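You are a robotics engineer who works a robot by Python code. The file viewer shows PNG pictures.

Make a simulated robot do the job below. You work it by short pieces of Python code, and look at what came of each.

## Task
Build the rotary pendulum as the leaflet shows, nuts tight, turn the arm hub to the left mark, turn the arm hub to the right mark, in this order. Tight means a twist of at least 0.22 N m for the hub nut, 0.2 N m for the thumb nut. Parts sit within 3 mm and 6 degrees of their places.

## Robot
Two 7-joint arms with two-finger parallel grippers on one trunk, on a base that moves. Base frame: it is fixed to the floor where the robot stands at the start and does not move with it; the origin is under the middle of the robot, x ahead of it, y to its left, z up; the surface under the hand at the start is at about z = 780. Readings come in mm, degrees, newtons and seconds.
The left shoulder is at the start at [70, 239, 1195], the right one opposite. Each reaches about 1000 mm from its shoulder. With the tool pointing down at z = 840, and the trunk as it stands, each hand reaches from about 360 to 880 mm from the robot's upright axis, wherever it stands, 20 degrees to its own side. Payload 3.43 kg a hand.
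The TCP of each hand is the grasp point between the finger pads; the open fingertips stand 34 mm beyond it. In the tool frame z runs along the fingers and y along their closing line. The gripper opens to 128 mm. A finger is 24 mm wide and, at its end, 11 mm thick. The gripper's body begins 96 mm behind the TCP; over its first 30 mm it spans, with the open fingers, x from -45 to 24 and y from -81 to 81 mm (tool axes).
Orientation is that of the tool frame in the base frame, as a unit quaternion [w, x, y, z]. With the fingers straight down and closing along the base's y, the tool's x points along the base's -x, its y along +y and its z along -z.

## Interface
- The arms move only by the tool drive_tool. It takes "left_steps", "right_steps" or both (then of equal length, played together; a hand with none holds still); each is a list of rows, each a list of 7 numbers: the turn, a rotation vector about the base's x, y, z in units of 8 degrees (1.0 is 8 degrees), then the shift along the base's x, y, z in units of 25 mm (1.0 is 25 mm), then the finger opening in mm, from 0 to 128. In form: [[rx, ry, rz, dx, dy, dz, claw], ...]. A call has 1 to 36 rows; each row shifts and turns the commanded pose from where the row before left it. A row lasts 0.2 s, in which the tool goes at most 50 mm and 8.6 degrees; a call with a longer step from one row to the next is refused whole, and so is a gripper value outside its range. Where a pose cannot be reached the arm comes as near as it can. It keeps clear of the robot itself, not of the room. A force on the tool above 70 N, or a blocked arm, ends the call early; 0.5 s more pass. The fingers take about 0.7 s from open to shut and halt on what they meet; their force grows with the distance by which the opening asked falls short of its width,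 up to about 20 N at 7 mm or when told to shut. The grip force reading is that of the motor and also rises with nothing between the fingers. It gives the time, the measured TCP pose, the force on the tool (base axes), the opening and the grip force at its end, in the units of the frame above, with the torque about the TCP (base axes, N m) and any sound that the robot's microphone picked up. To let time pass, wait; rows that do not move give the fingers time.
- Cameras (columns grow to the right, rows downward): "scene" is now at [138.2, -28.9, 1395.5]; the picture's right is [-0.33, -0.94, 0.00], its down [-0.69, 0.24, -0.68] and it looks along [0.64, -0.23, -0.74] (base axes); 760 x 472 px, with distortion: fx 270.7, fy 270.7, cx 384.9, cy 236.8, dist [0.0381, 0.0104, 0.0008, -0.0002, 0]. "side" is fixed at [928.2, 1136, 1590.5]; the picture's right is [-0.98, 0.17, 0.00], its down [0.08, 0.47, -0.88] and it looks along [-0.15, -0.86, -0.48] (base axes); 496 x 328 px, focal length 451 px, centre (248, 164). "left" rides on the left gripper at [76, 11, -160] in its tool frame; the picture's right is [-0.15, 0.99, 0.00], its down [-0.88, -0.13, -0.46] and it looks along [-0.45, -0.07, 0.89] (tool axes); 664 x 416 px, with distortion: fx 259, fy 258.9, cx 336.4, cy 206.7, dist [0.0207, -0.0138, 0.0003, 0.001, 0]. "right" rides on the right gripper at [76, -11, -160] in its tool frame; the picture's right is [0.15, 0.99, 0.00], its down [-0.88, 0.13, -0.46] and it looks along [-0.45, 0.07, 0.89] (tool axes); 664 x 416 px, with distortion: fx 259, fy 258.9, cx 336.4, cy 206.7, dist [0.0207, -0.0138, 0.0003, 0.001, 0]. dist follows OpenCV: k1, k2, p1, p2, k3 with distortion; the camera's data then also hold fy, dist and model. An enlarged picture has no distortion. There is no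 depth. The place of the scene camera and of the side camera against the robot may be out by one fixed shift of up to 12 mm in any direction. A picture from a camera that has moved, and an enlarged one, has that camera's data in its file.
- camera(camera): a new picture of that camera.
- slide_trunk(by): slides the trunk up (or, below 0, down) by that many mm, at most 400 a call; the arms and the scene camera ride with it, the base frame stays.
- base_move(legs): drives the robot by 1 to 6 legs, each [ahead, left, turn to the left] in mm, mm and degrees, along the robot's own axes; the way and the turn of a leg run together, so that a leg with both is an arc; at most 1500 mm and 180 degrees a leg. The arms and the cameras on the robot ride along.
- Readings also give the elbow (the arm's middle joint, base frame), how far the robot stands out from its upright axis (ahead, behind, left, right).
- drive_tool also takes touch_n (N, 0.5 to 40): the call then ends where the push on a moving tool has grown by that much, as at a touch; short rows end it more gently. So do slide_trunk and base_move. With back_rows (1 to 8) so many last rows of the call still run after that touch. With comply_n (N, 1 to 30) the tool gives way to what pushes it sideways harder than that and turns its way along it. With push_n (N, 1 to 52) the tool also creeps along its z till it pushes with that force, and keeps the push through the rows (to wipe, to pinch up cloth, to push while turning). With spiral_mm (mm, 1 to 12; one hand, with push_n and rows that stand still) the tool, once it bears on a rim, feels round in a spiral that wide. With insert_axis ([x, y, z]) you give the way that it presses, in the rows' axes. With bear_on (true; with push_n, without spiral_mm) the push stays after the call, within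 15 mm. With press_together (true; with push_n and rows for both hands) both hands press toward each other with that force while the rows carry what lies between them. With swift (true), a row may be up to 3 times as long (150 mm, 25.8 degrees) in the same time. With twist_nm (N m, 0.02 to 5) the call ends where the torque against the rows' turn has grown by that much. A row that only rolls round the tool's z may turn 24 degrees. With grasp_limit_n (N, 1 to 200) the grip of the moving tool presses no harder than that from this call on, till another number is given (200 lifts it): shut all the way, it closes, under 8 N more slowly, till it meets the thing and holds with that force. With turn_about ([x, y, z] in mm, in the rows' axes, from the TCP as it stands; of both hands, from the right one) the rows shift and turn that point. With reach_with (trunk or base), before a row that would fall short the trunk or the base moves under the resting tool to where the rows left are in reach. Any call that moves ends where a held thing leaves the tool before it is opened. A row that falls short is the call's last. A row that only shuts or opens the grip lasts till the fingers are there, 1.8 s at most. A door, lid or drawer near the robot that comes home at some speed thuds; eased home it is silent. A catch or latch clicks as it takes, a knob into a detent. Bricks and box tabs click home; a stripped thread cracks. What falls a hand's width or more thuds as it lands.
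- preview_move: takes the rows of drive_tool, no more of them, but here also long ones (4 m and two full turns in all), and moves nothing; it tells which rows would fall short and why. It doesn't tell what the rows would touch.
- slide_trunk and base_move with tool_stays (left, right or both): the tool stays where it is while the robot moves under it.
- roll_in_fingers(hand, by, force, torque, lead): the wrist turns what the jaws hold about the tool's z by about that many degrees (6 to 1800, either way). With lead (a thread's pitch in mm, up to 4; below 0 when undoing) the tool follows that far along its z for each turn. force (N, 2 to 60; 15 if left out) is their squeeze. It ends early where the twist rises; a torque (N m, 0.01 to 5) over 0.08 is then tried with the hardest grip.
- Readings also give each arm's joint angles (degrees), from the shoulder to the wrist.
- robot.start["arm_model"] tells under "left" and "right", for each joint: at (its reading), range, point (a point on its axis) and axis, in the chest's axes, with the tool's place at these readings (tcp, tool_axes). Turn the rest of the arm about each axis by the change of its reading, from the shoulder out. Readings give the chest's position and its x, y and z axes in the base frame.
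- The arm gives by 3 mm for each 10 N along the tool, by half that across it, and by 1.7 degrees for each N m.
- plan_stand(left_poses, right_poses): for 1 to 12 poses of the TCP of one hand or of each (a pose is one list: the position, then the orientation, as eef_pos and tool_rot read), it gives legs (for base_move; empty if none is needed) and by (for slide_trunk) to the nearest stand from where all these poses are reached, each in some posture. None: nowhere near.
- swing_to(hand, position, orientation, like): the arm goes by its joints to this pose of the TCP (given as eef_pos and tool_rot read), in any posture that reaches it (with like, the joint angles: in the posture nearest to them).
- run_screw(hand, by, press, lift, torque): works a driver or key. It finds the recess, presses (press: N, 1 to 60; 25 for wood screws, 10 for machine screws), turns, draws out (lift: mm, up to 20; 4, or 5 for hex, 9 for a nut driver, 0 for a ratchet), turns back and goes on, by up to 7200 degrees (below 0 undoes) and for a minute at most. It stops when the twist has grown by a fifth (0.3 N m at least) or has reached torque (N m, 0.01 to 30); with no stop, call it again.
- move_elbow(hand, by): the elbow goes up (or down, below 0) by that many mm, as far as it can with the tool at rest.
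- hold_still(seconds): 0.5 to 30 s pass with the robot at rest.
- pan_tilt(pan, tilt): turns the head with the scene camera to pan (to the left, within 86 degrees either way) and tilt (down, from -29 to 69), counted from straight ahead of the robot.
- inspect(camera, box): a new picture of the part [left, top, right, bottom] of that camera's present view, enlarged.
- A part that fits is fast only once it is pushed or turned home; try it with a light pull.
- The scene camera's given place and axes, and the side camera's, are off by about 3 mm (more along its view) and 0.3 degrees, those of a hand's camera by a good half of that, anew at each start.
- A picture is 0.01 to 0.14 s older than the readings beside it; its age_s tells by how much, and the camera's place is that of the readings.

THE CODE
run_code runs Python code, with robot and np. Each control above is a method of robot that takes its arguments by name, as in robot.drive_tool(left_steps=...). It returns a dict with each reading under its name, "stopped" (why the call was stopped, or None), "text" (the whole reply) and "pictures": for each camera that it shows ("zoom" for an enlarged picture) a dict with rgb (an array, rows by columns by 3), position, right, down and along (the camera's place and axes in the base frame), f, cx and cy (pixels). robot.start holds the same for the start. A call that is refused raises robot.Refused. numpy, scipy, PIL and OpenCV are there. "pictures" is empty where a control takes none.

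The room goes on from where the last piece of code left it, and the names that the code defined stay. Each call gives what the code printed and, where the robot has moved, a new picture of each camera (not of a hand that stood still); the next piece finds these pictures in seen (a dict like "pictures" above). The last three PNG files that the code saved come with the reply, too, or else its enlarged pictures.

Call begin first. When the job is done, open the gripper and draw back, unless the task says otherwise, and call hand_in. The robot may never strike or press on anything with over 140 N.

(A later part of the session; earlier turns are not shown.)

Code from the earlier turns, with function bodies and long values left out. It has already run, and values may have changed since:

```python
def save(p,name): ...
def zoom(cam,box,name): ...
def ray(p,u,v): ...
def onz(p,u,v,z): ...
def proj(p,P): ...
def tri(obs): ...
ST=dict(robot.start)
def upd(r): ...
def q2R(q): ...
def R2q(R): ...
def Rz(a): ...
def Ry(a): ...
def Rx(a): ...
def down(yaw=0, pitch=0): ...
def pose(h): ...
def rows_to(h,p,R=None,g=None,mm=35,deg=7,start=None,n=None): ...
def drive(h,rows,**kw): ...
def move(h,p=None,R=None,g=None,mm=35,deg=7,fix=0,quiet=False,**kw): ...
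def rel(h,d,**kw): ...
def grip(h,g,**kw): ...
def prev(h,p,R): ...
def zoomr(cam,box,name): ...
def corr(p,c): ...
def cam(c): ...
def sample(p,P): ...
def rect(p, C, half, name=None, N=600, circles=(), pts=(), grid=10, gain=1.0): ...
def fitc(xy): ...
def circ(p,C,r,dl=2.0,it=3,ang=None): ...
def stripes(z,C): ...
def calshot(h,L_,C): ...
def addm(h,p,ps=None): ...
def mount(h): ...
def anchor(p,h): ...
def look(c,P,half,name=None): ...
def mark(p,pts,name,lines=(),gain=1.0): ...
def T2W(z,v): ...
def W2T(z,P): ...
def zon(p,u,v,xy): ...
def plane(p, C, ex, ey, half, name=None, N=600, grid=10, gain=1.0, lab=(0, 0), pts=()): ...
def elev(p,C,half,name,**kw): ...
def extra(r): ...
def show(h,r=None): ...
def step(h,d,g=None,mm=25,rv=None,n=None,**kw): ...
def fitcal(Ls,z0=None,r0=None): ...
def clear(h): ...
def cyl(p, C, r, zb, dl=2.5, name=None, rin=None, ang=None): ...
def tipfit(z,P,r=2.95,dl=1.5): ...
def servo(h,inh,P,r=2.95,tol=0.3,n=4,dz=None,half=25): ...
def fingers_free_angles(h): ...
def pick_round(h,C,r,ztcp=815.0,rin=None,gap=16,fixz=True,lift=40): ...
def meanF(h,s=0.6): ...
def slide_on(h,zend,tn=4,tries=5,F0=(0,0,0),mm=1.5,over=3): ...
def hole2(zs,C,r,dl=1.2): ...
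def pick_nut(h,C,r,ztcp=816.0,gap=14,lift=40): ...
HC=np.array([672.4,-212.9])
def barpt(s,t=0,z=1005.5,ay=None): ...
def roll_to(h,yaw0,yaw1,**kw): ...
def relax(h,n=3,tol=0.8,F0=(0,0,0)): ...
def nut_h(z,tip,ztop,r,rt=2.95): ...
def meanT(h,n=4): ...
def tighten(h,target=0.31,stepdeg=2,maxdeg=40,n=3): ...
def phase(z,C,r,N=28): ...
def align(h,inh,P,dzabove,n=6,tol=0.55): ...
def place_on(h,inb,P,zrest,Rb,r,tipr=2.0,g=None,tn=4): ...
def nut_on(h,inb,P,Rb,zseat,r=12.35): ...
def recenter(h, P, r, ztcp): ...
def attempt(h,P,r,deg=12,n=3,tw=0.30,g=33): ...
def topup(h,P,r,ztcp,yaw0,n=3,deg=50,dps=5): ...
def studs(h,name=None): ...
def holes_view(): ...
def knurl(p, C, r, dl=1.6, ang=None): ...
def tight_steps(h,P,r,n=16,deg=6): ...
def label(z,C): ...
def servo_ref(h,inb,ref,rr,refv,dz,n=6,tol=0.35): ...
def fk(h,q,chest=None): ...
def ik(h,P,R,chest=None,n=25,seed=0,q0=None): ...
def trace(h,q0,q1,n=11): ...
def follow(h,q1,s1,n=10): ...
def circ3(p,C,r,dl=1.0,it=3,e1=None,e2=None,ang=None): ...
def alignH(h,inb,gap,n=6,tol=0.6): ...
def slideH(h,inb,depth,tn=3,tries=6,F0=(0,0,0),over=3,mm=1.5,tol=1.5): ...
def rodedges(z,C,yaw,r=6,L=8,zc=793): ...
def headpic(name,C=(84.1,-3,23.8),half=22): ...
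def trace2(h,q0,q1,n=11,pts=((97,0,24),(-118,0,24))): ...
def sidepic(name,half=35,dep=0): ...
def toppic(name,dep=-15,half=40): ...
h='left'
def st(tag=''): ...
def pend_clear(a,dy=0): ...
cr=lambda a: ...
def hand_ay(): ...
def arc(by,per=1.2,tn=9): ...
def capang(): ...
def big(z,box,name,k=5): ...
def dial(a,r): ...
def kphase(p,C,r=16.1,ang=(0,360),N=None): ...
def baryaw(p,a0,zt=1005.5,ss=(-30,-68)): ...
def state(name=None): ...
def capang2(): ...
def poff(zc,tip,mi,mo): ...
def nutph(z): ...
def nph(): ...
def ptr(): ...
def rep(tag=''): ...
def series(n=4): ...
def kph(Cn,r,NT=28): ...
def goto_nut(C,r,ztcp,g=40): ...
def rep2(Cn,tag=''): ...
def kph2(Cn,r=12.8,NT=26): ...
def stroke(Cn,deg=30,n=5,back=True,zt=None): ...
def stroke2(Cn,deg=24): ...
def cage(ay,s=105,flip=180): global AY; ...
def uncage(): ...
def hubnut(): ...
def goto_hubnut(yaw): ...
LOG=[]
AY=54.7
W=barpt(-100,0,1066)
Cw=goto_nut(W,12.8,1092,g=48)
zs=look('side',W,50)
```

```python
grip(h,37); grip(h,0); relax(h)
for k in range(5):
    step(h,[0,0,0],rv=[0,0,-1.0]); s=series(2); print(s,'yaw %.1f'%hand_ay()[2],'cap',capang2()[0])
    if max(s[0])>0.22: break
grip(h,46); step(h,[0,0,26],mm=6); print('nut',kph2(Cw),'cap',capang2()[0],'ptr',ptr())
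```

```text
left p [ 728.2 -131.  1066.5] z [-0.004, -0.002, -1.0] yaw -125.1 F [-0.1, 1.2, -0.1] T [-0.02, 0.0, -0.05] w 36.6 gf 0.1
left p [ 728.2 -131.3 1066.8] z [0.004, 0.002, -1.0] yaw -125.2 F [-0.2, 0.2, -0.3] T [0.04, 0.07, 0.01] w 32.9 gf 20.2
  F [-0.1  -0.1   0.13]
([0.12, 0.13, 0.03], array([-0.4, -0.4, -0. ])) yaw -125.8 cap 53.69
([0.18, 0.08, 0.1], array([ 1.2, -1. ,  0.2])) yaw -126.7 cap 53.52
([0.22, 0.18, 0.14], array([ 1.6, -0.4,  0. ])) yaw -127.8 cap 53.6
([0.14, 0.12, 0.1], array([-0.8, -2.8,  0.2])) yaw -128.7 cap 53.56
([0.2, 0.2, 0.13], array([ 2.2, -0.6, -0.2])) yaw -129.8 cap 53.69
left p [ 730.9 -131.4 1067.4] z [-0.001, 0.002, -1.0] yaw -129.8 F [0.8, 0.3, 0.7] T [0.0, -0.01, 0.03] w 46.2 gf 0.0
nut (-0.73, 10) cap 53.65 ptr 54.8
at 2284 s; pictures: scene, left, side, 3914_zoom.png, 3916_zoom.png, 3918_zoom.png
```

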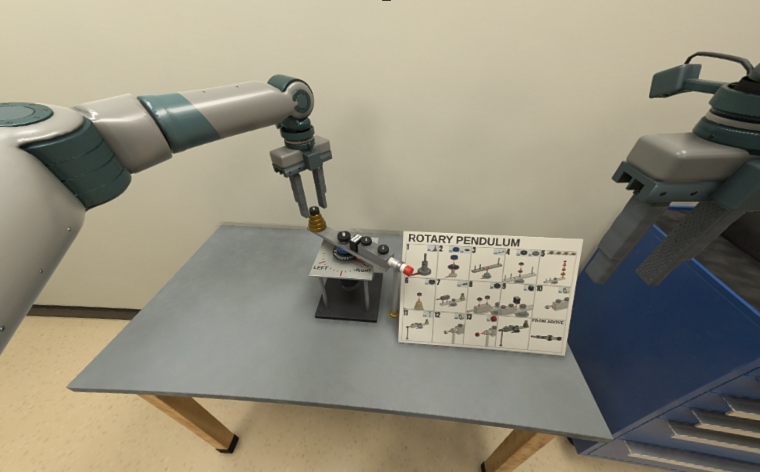

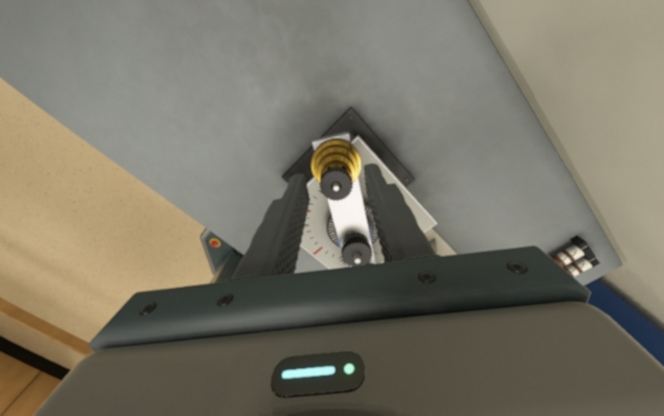

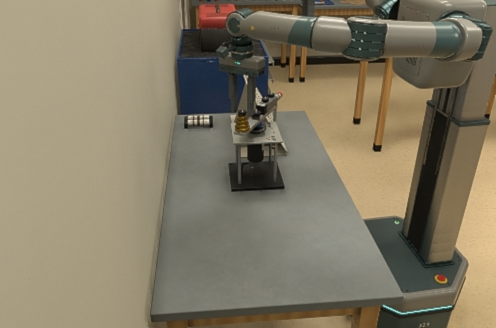

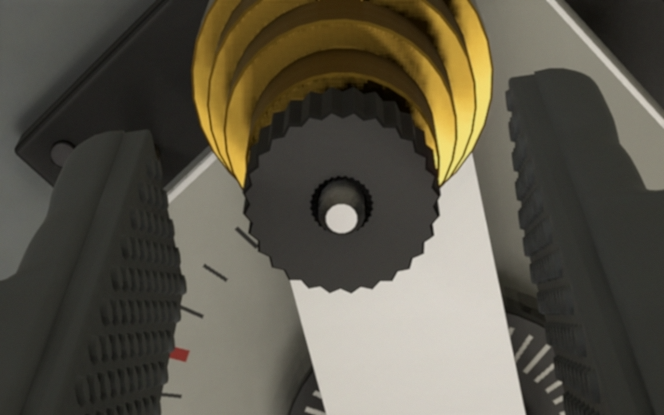

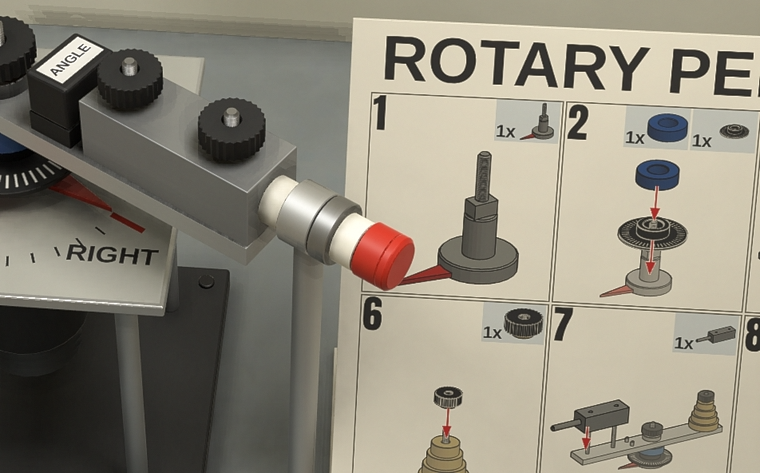

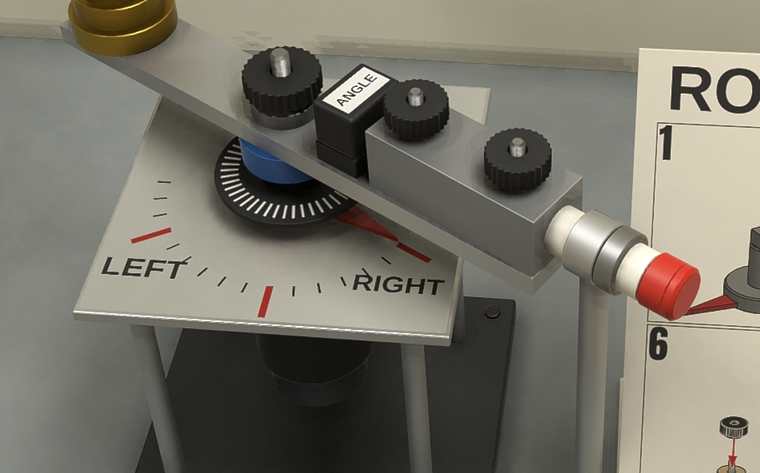

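```python
def stroke3(Cn,deg=30,n=3,zt=None):
    z=look(h,Cn,35); C,r_,e=knurl(z,Cn,12.8); d=(C-z['tcp'])[:2]; dz=0 if zt is None else zt-z['tcp'][2]
    if np.linalg.norm(d)>0.6 or abs(dz)>1: step(h,np.r_[d*0.6,dz*0.6])
    drive(h,[[0,0,0,0,0,0,0.]]); T=[]
    for j in range(2):
        step(h,[0,0,0],rv=[0,0,-deg/2],n=n); T.append(ST[h+'_torque'][2])
    drive(h,[[0,0,0,0,0,0,36.]]); drive(h,[[0,0,deg/2/8,0,0,0,36.]]*2)
    return T,C
def runstrokes(Cn,N,zt,deg=30,n=2):
    a0=kph2(Cn)[0]-capang2()[0]; tot=0
    for k in range(N):
        T,Cn=stroke3(Cn,deg,n,zt); a1=kph2(Cn)[0]-capang2()[0]; d=(a1-a0+10)%13.846-10; tot+=d; a0=a1
        print(k,T,'adv %.1f total %.1f'%(d,tot),'yaw %.0f'%hand_ay()[2])
    return Cn
step(h,[0,0,0],rv=[0,0,12],g=36)
Cw=goto_nut(Cw,12.8,1090.3,g=36)
Cw=runstrokes(Cw,14,1090.3); print(ptr())
```

```text
at nut [ 730.45 -131.38 1066.  ] 12.7 [-0.56  0.31 24.83]
0 [0.22, 0.18] adv -1.7 total -1.7 yaw -118
1 [0.19, 0.21] adv -1.6 total -3.2 yaw -118
2 [0.23, 0.2] adv -1.0 total -4.2 yaw -118
3 [0.22, 0.18] adv -1.5 total -5.8 yaw -118
4 [0.24, 0.19] adv -1.4 total -7.2 yaw -118
5 [0.22, 0.12] adv -0.8 total -8.0 yaw -118
6 [0.2, 0.13] adv -1.9 total -9.9 yaw -118
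7 [0.21, 0.1] adv -1.4 total -11.3 yaw -118
8 [0.26, 0.14] adv -1.4 total -12.7 yaw -118
9 [0.21, 0.17] adv -1.3 total -14.0 yaw -118
10 [0.13, 0.22] adv -2.1 total -16.1 yaw -118
11 [0.18, 0.17] adv -1.0 total -17.1 yaw -118
12 [0.12, 0.2] adv -1.7 total -18.8 yaw -118
13 [0.16, 0.16] adv -1.3 total -20.1 yaw -118
55.22
at 2354 s; pictures: scene, left, side, 4100_zoom.png, 4102_zoom.png, 4104_zoom.png
```

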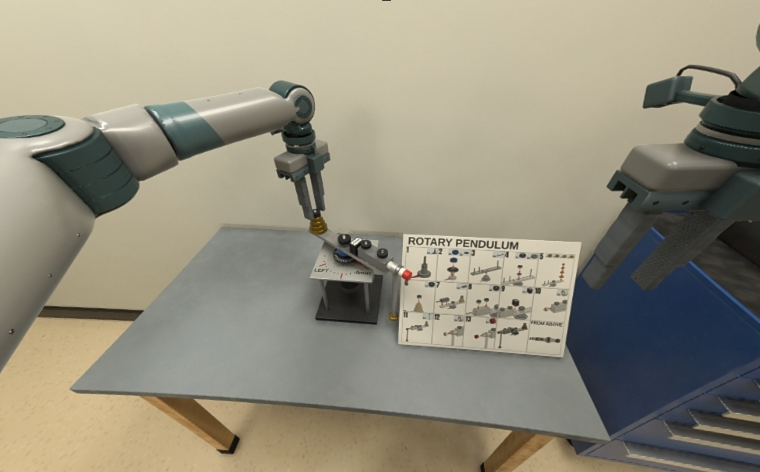

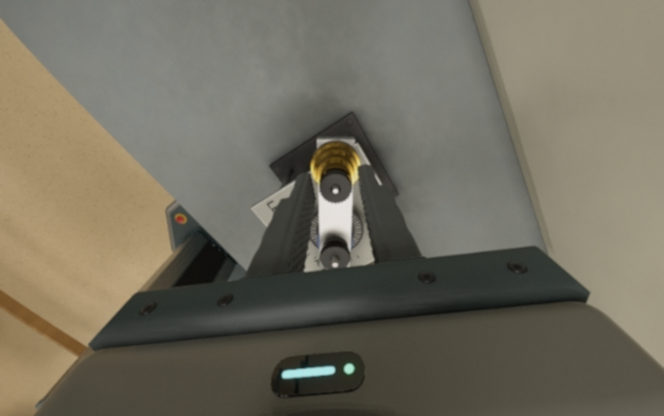

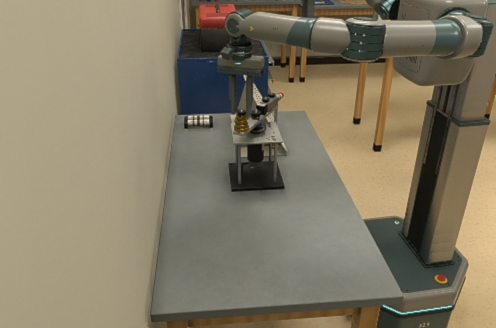

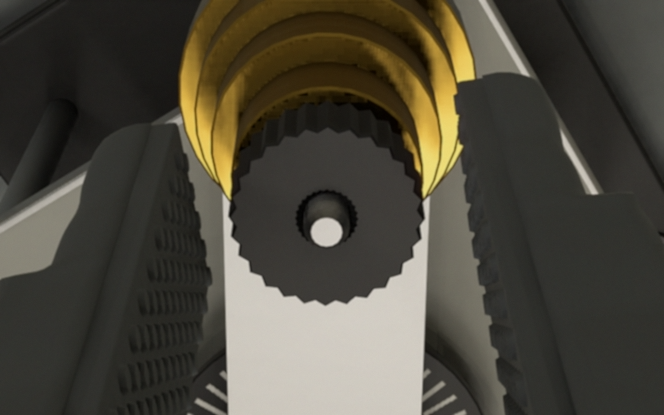

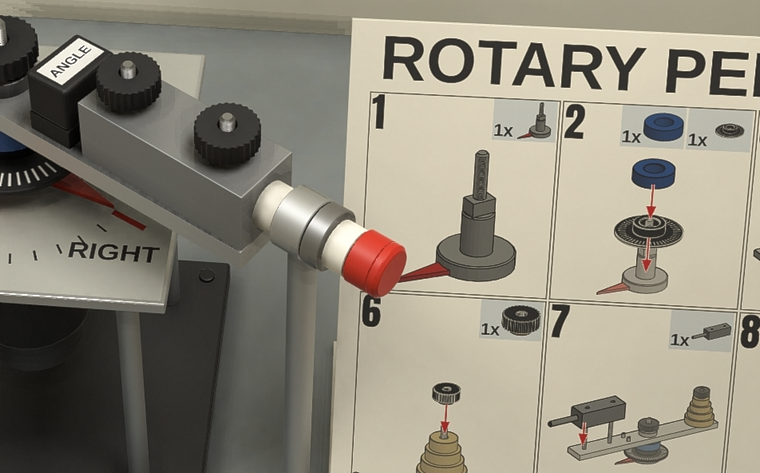

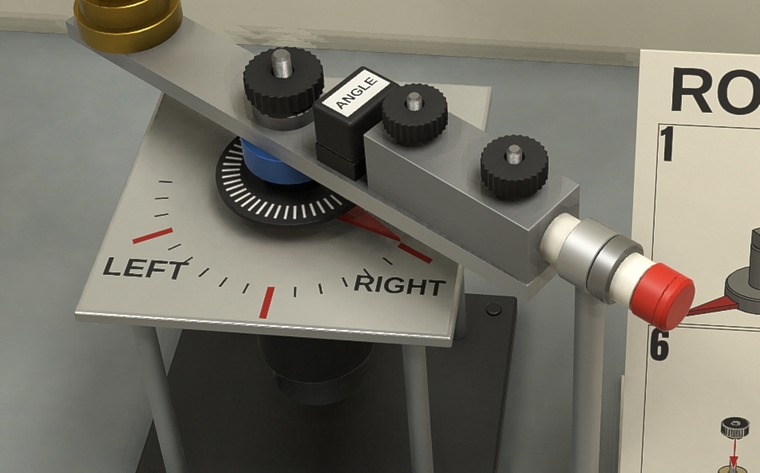

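```python
step(h,[0,0,25],mm=6); step(h,[0,0,40],mm=15)
c=capang2()[0]; AY=c+0.9; print('cap',c,ST['chest position'],ST['left_joint angles'])
move(h,[HC[0]-50,HC[1]+11,1150],down(235),g=48,mm=20)
z=look(h,np.r_[HC,1020],40); print('hub nut',nutph(z),'ptr',ptr())
move(h,barpt(99,0,1150),down(235),mm=20)
roll_to(h,235,360+AY); move(h,barpt(99,0,1110),down(360+AY),mm=12); c=capang(); print(c,ST['left_joint angles'])
cage(c[0]+0.65,99,360); print(hand_ay())
for by in (-30,-40,-40):
    r=arc(by,per=1.2); print(capang())
    if r['stopped']: break
```

```text
cap 52.28 [-13.8, -322.2, 1267.8] [101.2, 23.1, -91.2, 62.3, 97.5, -97.4, -78.4]
left p [ 619.9 -202.2 1148.7] z [-0.002, 0.004, -1.0] yaw -125.0 F [0.0, 0.9, -0.3] T [-0.01, -0.01, 0.03] w 47.9 gf 0.1
hub nut (array([ 669.93, -211.93]), 73.6, 2.18) ptr 55.23
left p [ 614.7 -293.8 1151.3] z [0.002, -0.004, -1.0] yaw -125.1 F [-0.1, -0.7, 0.4] T [0.0, 0.01, -0.02] w 47.9 gf 0.2
left p [ 611.3 -291.5 1108.9] z [-0.006, 0.004, -1.0] yaw 53.0 F [-0.2, -0.2, -0.5] T [-0.01, 0.05, 0.01] w 47.9 gf 0.0
(52.39, 197.7) [109.0, 15.8, -106.6, 87.8, 108.9, -80.2, 120.5]
left p [ 614.1 -291.9 1034.2] z [0.0, 0.0, -1.0] yaw 53.3 F [-0.2, 0.6, -0.1] T [-0.01, 0.01, -0.02] w 47.9 gf 0.1
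(np.float64(53.15320083285346), np.float64(99.22000806289022), np.float64(53.335004342349514), np.float64(1032.5))
hand at [  23.8   99.3   23.3 1032.8] F [2.2, -2.3, -1.3] T [-0.06, -0.04, 0.05]
(24.84, 197.5)
hand at [ -16.5   99.9  -16.8 1032.7] F [0.4, -4.2, 0.3] T [-0.09, 0.01, 0.08]
(-15.53, 196.8)
hand at [ -56.1  100.9  -57.  1033.1] F [-2.4, -2.8, 1.6] T [-0.06, 0.14, 0.03]
(-55.49, 197.4)
at 2389 s; pictures: scene, left, side, 4126_zoom.png, 4129_zoom.png, 4132_zoom.png
```

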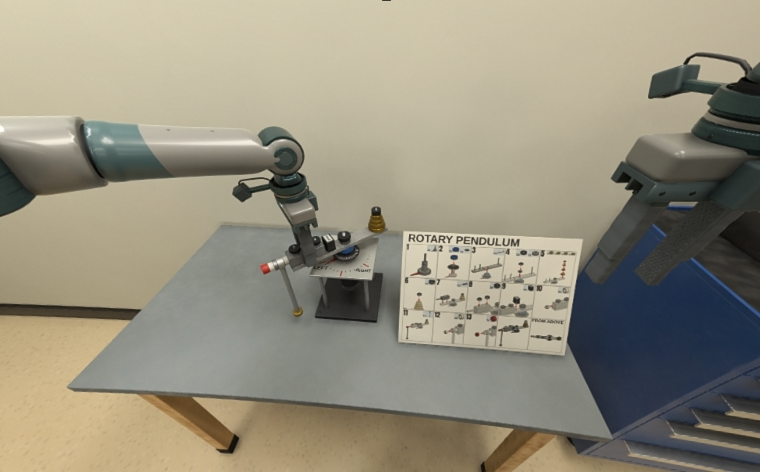

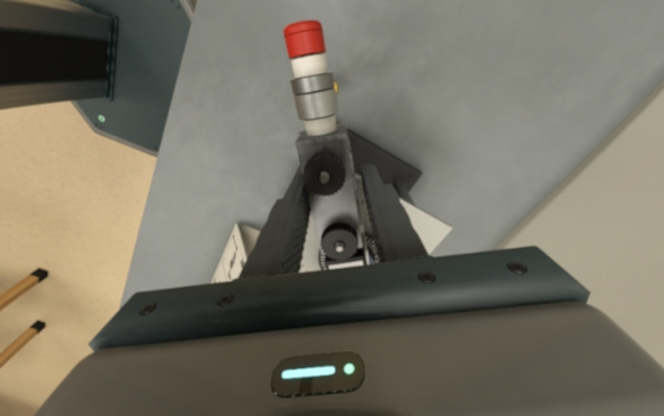

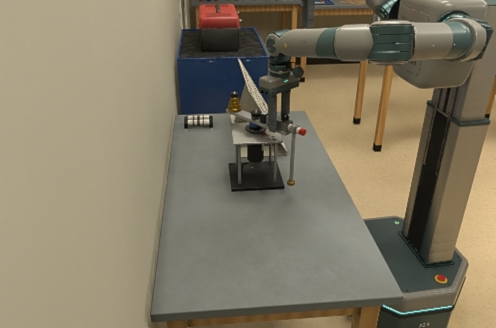

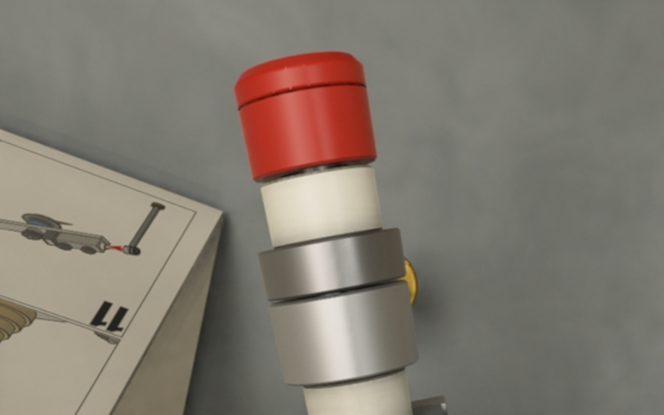

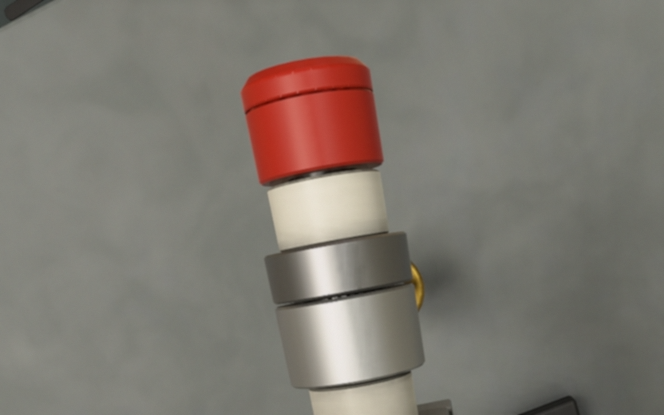

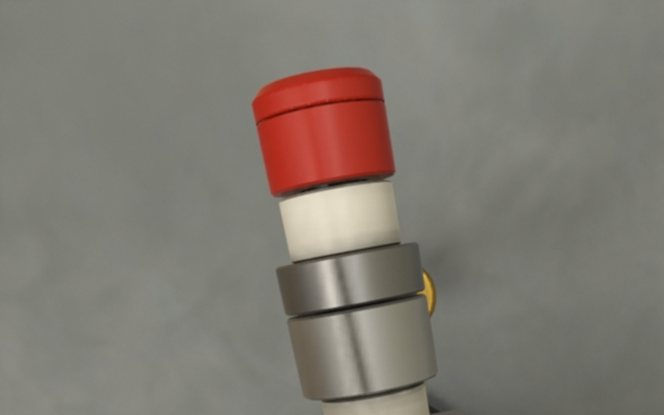

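```python
arc(-10.5,per=0.7); c=capang(); print(c)
arc(-67.5-c[0],per=0.4); print(capang())
upd(robot.hold_still(seconds=1))
zc=look('scene',[650,-165,958],35); zs=look('side',[650,-165,958],45)
big(zc,(320,200,450,280),'a.png',6); big(zs,(200,120,310,200),'b.png',7)
```

```text
hand at [ -67.3  100.3  -67.3 1032.9] F [-3.3, -1.9, -0.1] T [-0.08, 0.13, 0.05]
(-66.47, 196.1)
hand at [ -67.8  100.2  -68.2 1031.8] F [-2.6, -2.4, -0.6] T [-0.08, 0.11, 0.09]
(-67.3, 196.4)
at 2395 s; pictures: scene, left, side, a.png, b.png
```

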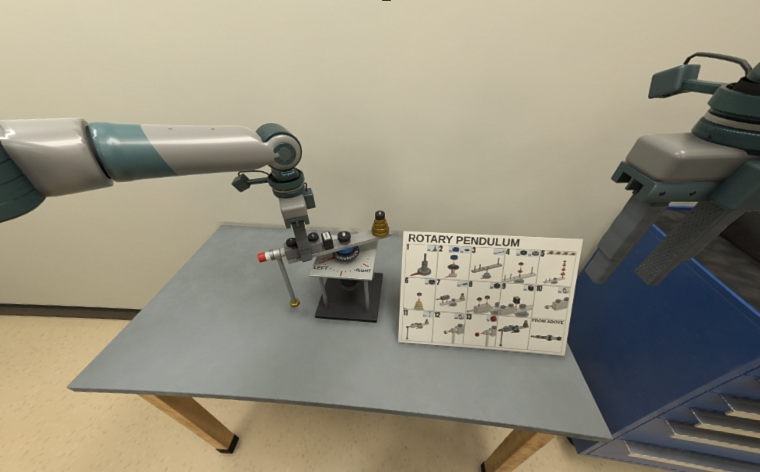

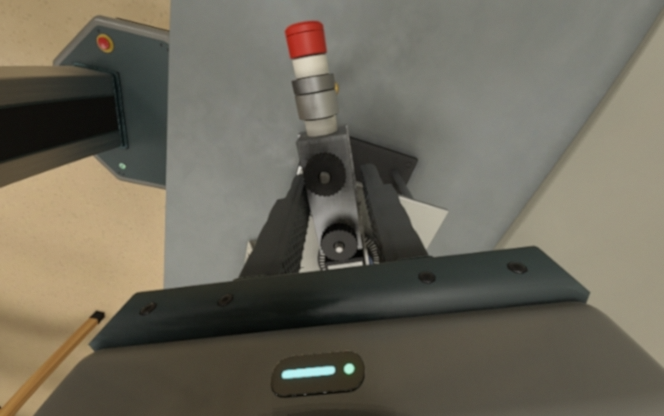

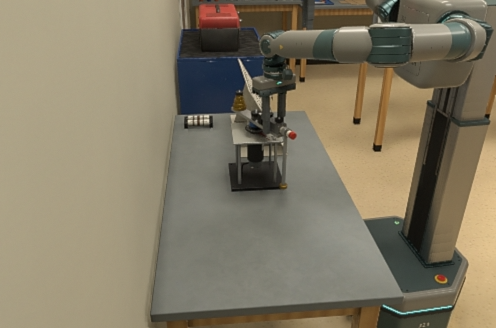

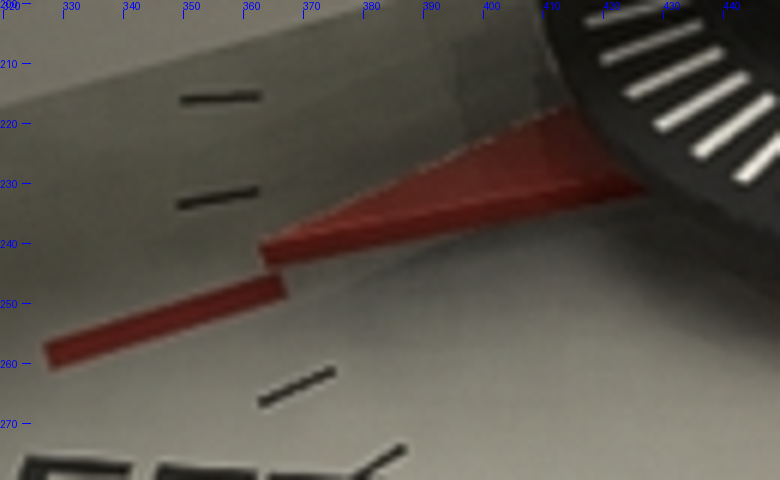

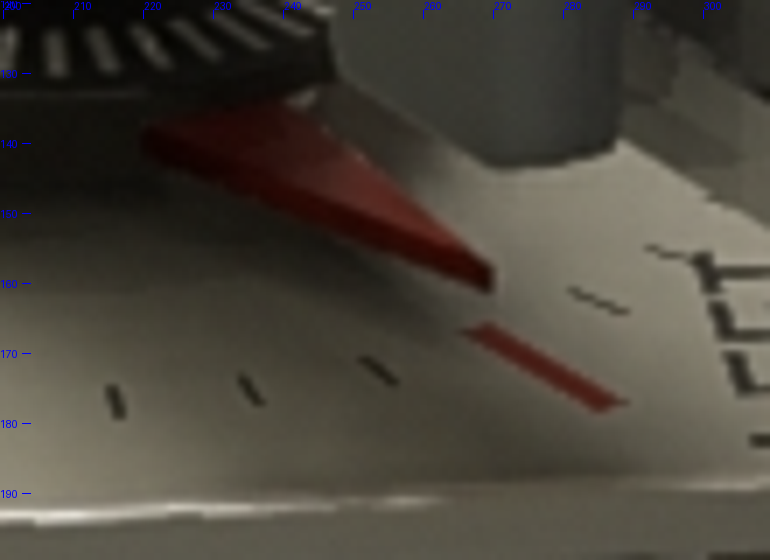

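```python
arc(-0.7,per=0.35); print(capang())
arc(1.2,per=0.6); uncage(); upd(robot.hold_still(seconds=3))
zs=look('side',[650,-165,958],45); big(zs,(200,120,310,200),'a.png',7)
c=capang(); print('free',c)
cage(c[0]+0.65,99,360)
arc(6.6,per=1.1); c1=capang(); print(c1)
arc(-1.2,per=0.6); uncage()
zs=look('side',[650,-165,958],45); big(zs,(200,120,310,200),'b.png',7); print(capang())
```

```text
hand at [ -68.9  101.5  -69.1 1033.3] F [-4.0, -0.7, 0.0] T [-0.07, 0.09, 0.05]
(-68.4, 197.0)
hand at [ -68.7  101.1  -68.2 1032.7] F [-0.4, -1.2, 0.1] T [-0.05, 0.05, 0.02]
free (-67.94, 196.5)
left p [ 634.8 -120.6 1034. ] z [-0.008, -0.002, -1.0] yaw -67.4 F [-0.3, 0.3, 0.4] T [0.01, -0.01, 0.02] w 48.5 gf 0.2
hand at [ -62.1  101.5  -61.2 1032.3] F [2.9, 0.3, 1.8] T [0.02, -0.11, -0.08]
(-63.79, 196.9)
hand at [ -62.8  102.4  -62.1 1032.3] F [-1.0, 0.0, 0.2] T [0.02, 0.01, 0.01]
(-63.08, 196.9)
at 2415 s; pictures: scene, left, side, a.png, b.png
```

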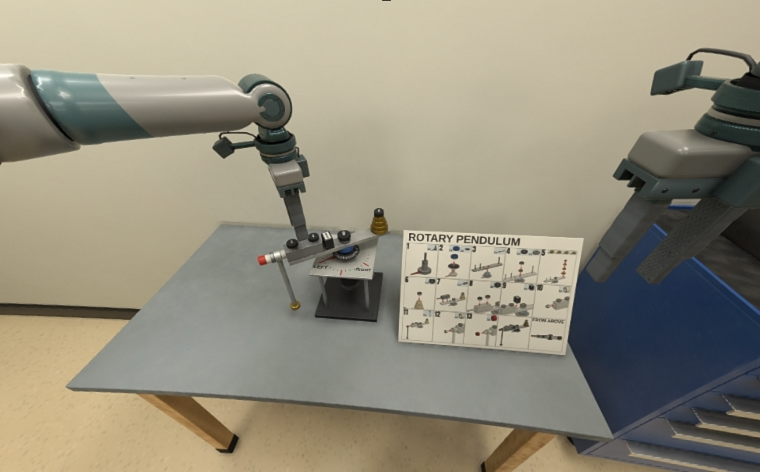

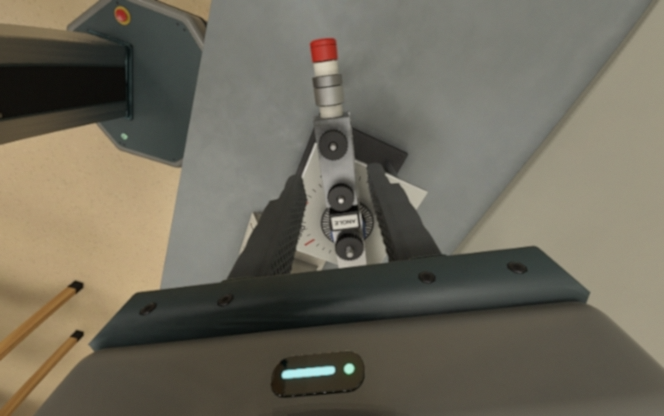

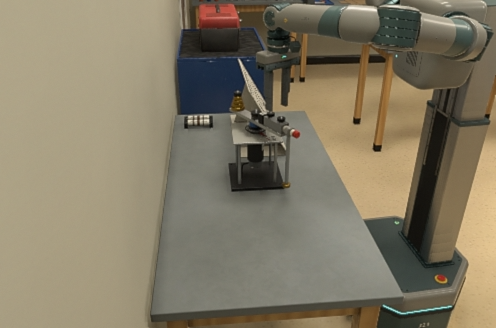

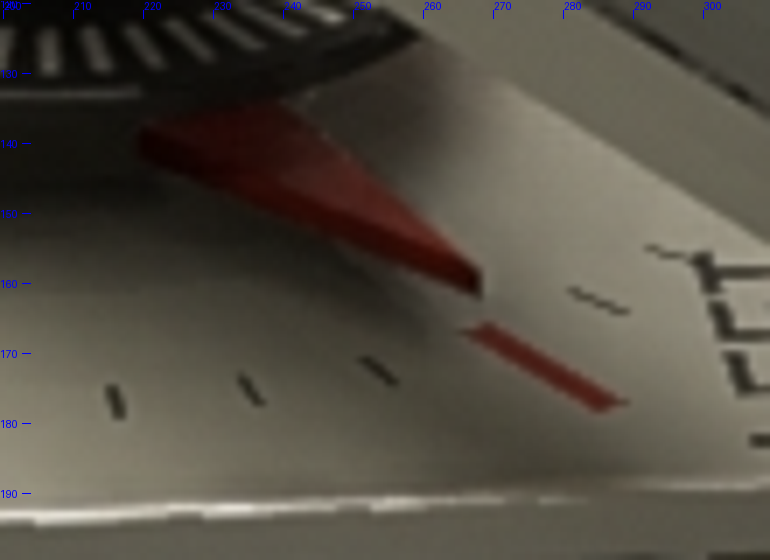

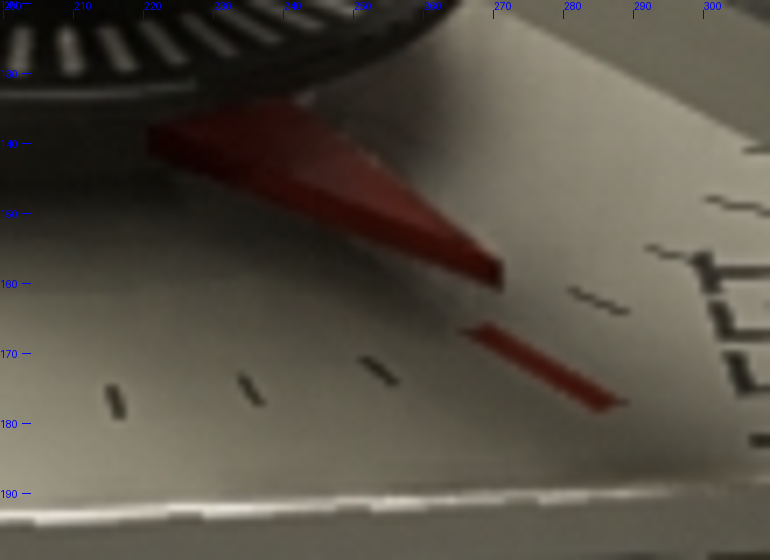

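```python
move(h,np.r_[HC,1110],down(305),g=48,mm=15)
Ch=goto_nut(np.r_[HC,1028],16.2,1050.5,g=44); print(kph2(Ch,16.2,28))
grip(h,36); grip(h,0); relax(h)
for k in range(12):
    step(h,[0,0,0],rv=[0,0,-2.0]); s=series(2); print(k,s,'yaw %.1f'%hand_ay()[2],'nut',kph2(Ch,16.2,28))
    if min(s[0][1:])>0.26: break
grip(h,44); print(kph2(Ch,16.2,28))
step(h,[0,0,30],mm=6); step(h,[0,0,30],mm=15)
zs=look('side',[650,-165,958],45); big(zs,(200,120,310,200),'b.png',7)
```

```text
left p [ 675.6 -214.5 1109.9] z [-0.003, 0.004, -1.0] yaw -54.9 F [0.1, 1.1, 0.8] T [0.01, 0.03, -0.01] w 48.1 gf 0.0
at nut [ 671.69 -211.97 1028.  ] 16.2 [-0.14 -0.14 21.7 ]
(2.28, 127)
left p [ 671.6 -211.1 1049.2] z [0.005, 0.004, -1.0] yaw -54.9 F [-0.2, 0.1, 0.3] T [-0.02, -0.01, 0.0] w 36.2 gf 0.1
left p [ 671.3 -211.3 1049.2] z [0.003, 0.005, -1.0] yaw -54.9 F [-2.3, -0.4, -0.4] T [-0.04, -0.04, -0.07] w 32.7 gf 19.9
  F [-2.21 -0.29  0.16]
  F [ 2.34  0.01 -0.29]
  F [ 0.46 -0.47  0.08]
0 ([0.1, 0.05, 0.03], array([ 2.5, -0.2, -0.1])) yaw -57.0 nut (2.1, 124)
1 ([0.21, 0.13, 0.05], array([ 2.1,  1. , -0.5])) yaw -58.8 nut (1.71, 118)
2 ([0.24, 0.11, 0.08], array([ 1.8,  0.8, -0.1])) yaw -60.5 nut (1.12, 123)
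3 ([0.31, 0.13, 0.1], array([ 2. ,  2.5, -0.6])) yaw -62.7 nut (0.13, 124)
4 ([0.33, 0.34, 0.26], array([ 2.5,  2.3, -0.3])) yaw -64.5 nut (-0.21, 125)
5 ([0.36, 0.34, 0.32], array([ 2.3,  2.2, -0.4])) yaw -66.1 nut (-0.28, 115)
left p [ 672.6 -210.4 1050. ] z [-0.003, -0.001, -1.0] yaw -67.2 F [0.1, 0.3, 0.1] T [0.03, 0.03, 0.04] w 44.5 gf 0.1
(-0.36, 127)
at 2440 s; pictures: scene, left, side, b.png
```

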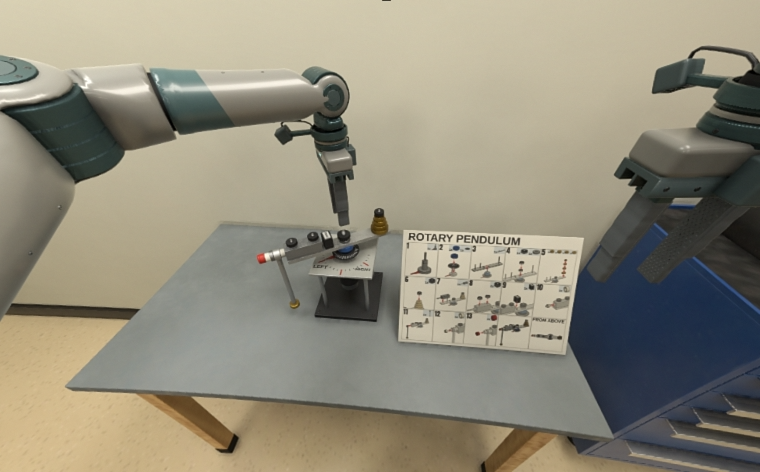

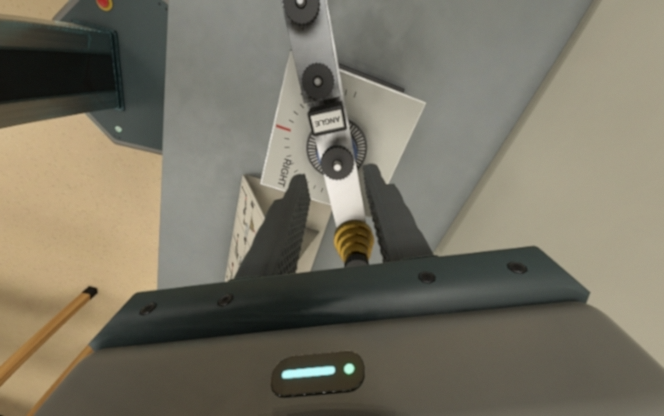

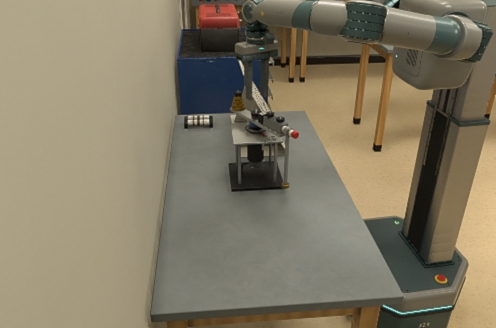

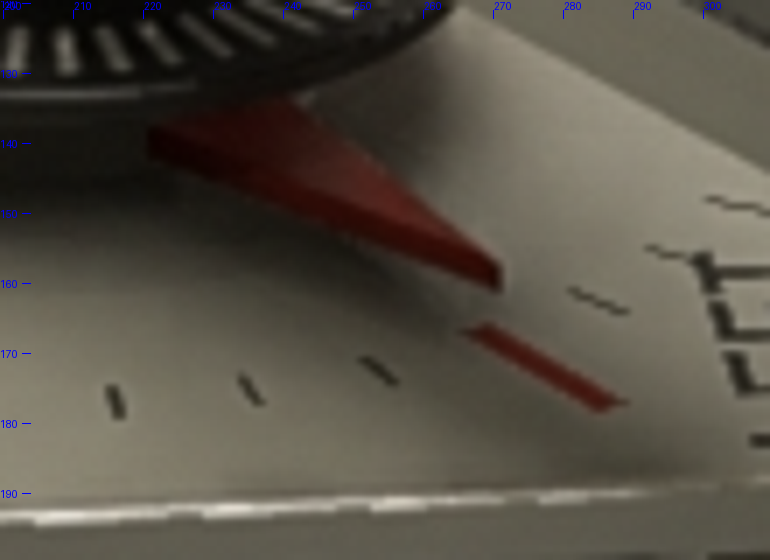

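```python
move(h,barpt(99,0,1112,-63.5),down(296.5),g=48,mm=15); c=capang(); print(c)
cage(c[0]+0.65,99,360); print(hand_ay())
for by in (38,38,32):
    r=arc(by,per=1.2); print(capang())
    if r['stopped']: break
if not r['stopped']:
    r=arc(10,per=0.7); print(capang())
upd(robot.hold_still(seconds=1))
zc=look('scene',[640,-255,958],35,'a.png'); print('ptr',ptr(),'cap2',capang2())
```

```text
left p [ 627.4 -122.8 1111.5] z [0.006, 0.001, -1.0] yaw -63.3 F [-1.3, 0.7, -0.1] T [0.02, 0.05, 0.05] w 47.7 gf 0.1
(-64.47, 196.8)
left p [ 628.3 -125.  1030. ] z [0.002, 0.003, -1.0] yaw -63.9 F [0.2, -0.5, 1.1] T [0.03, -0.01, 0.0] w 47.7 gf 0.0
(np.float64(-63.25436839581779), np.float64(99.32663288363295), np.float64(-63.85285691026234), np.float64(1029.2))
hand at [ -26.4   97.9  -25.7 1030.6] F [1.1, 4.1, -0.1] T [0.11, -0.03, -0.02]
(-28.57, 197.2)
hand at [  11.9   98.6   12.2 1031.2] F [0.3, 3.6, 0.9] T [0.16, 0.03, -0.07]
(9.8, 196.9)
hand at [  43.5   99.1   44.2 1031.9] F [-2.5, 2.5, -0.1] T [0.06, 0.09, -0.04]
(41.77, 197.6)
hand at [  53.3  100.6   54.4 1032.1] F [-2.5, 2.7, -0.1] T [0.03, 0.11, -0.06]
(51.67, 197.7)
ptr 49.7 cap2 (51.56, 201.4)
at 2472 s; pictures: scene, left, side, a.png
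```

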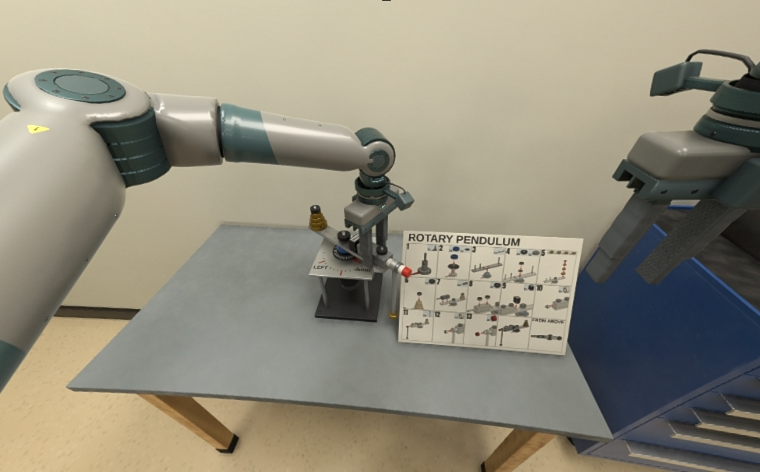

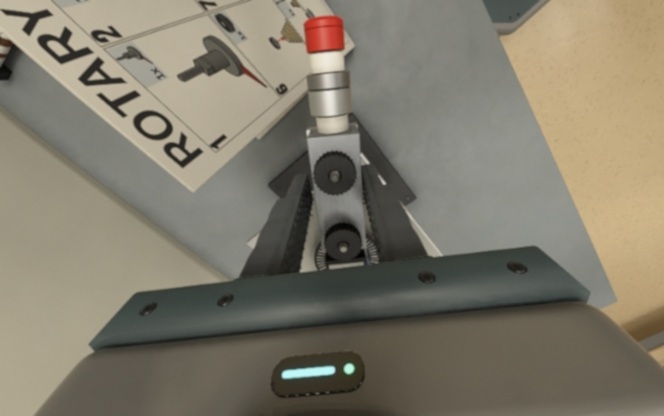

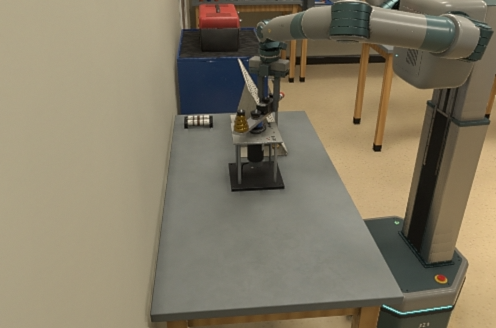

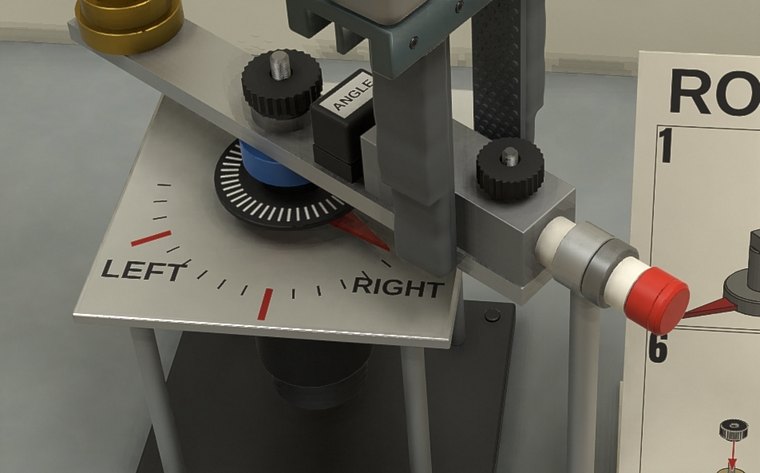

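```python
arc(6.2,per=0.4); upd(robot.hold_still(seconds=1)); print('ptr',ptr(),'cap2',capang2(),capang())
for k in range(6):
    arc(-2.2 if k==0 else -1.0,per=0.4); upd(robot.hold_still(seconds=0.5)); c=capang2()[0]; p_=ptr(); print('  cap2',c,'ptr',p_)
    if c-p_<-0.5: break
arc(1.0,per=0.5); uncage(); step(h,[0,0,40],mm=15)
upd(robot.hold_still(seconds=3))
print('ptr',ptr(),'cap2',capang2())
zc=look('scene',[640,-255,958],35,'a.png'); big(zc,(340,200,470,300),'b.png',6)
zq=look('scene',[575,-345,850],70,'c.png')
```

```text
hand at [  59.7  100.3   60.5 1032.1] F [-2.4, 2.1, -1.2] T [0.07, 0.06, -0.07]
ptr 56.23 cap2 (57.98, 201.6) (58.83, 196.2)
hand at [  58.7  100.3   58.7 1032.6] F [0.0, 0.3, -0.1] T [0.02, -0.02, -0.02]
  cap2 57.79 ptr 56.17
hand at [  57.8   99.4   57.6 1031.7] F [-0.7, -0.1, -0.4] T [0.01, -0.01, -0.01]
  cap2 57.78 ptr 56.12
hand at [  56.9  100.8   56.7 1031.8] F [1.2, -2.5, 0.7] T [-0.04, -0.08, 0.01]
  cap2 57.14 ptr 56.2
hand at [  56.6   99.5   55.7 1032.4] F [1.6, -1.5, 0.1] T [-0.04, -0.05, 0.03]
  cap2 56.2 ptr 56.13
hand at [  54.5  100.6   54.5 1032.4] F [2.3, -1.2, 0.8] T [-0.03, -0.07, 0.08]
  cap2 54.82 ptr 56.06
hand at [  55.   100.3   55.5 1031.5] F [0.6, 0.2, 1.1] T [0.0, 0.0, 0.0]
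ptr 56.21 cap2 (54.66, 203.9)
at 2493 s; pictures: scene, left, side, a.png, b.png, c.png
```

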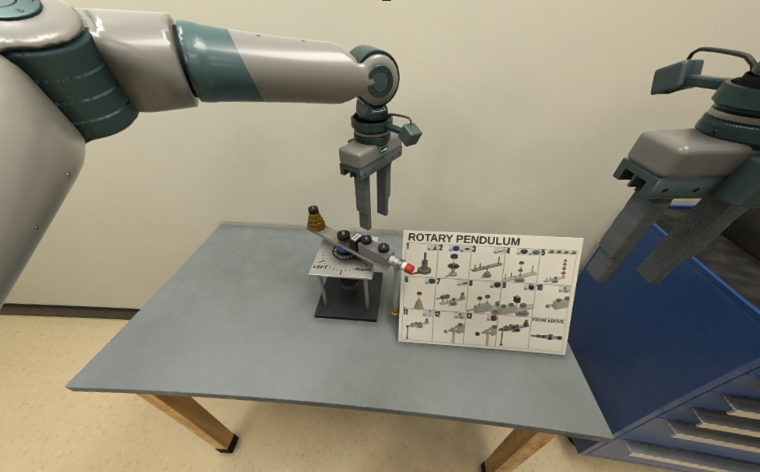

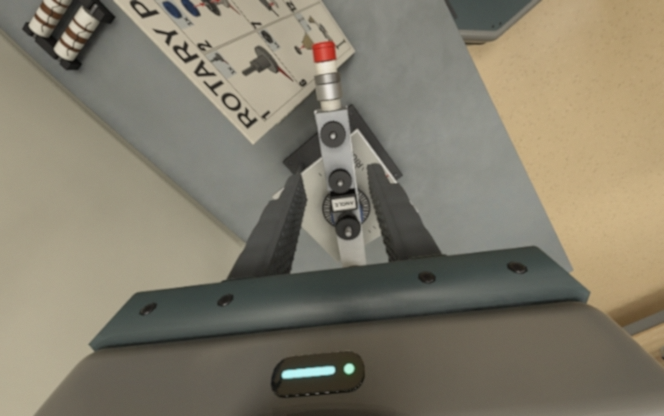

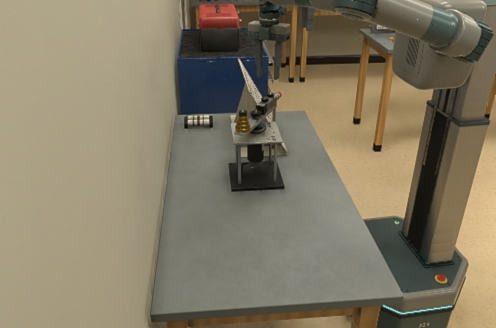

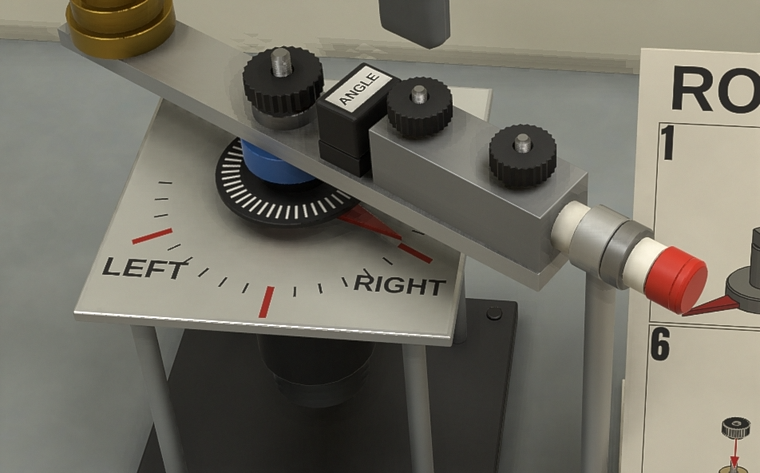

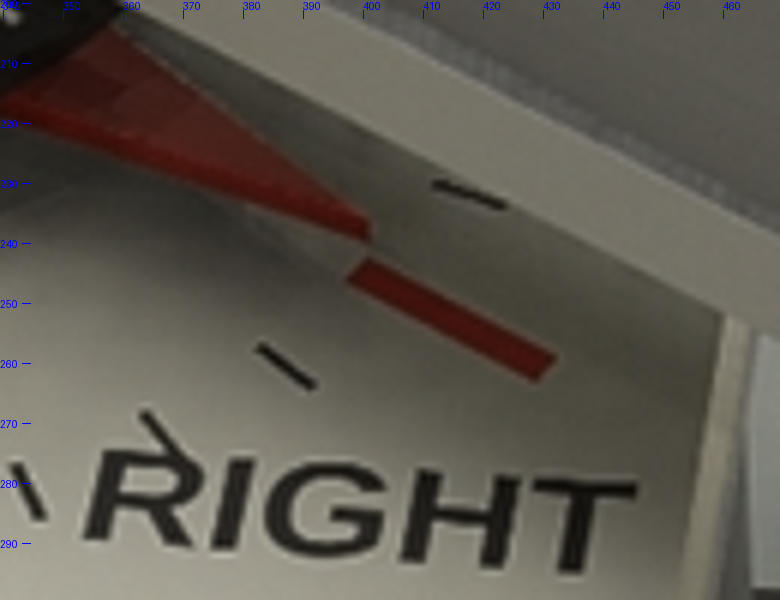

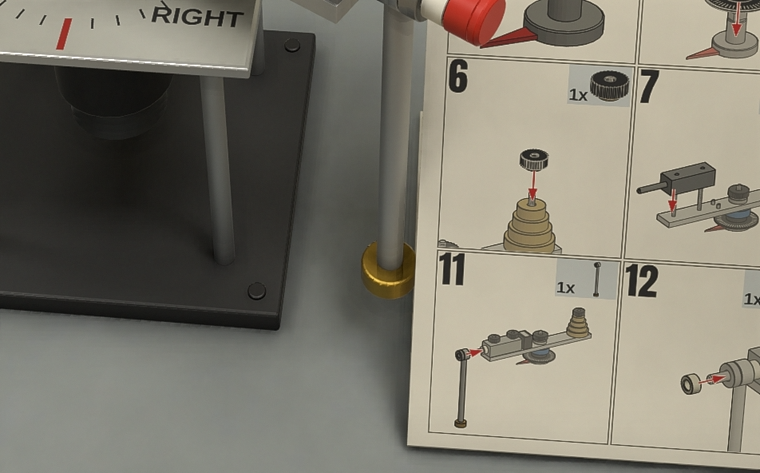

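```python
print('pointer',poff(zc,(401,237.8),(399,244.3),(430.5,261)))
move(h,[622,-230,1150],None,mm=20)
roll_to(h,415,236)
move(h,np.r_[HC,1112],down(236),g=48,mm=15)
print('nut',nph(),kph2(np.r_[HC,1028],16.2,28),'ptr',ptr(),'(seated: nut - ptr = -53.76)')
move(h,[590,-262,1150],down(200),mm=15)
z=look(h,barpt(40,0,1020,55.5),190,'a.png')
z=look(h,barpt(170,0,1020,55.5),45,'b.png')
zs=look('scene',barpt(40,0,960,55.5),190,'c.png')
```

```text
pointer (1.09, 0.41)
left p [ 621.7 -230.3 1150.6] z [0.005, 0.007, -1.0] yaw 55.5 F [1.0, 0.1, -1.1] T [-0.02, 0.02, -0.02] w 50.5 gf 0.0
left p [ 672.9 -211.3 1111.8] z [-0.004, -0.0, -1.0] yaw -123.7 F [0.7, 0.2, -0.4] T [0.0, 0.01, -0.02] w 48.3 gf 0.1
nut (80.9, 5.34) (5.39, 110) ptr 56.23 (seated: nut - ptr = -53.76)
left p [ 589.  -261.9 1152.3] z [0.005, -0.003, -1.0] yaw -160.3 F [0.3, 0.3, 0.1] T [0.01, -0.04, -0.01] w 48.3 gf 0.0
at 2500 s; pictures: scene, left, side, a.png, b.png, c.png
```

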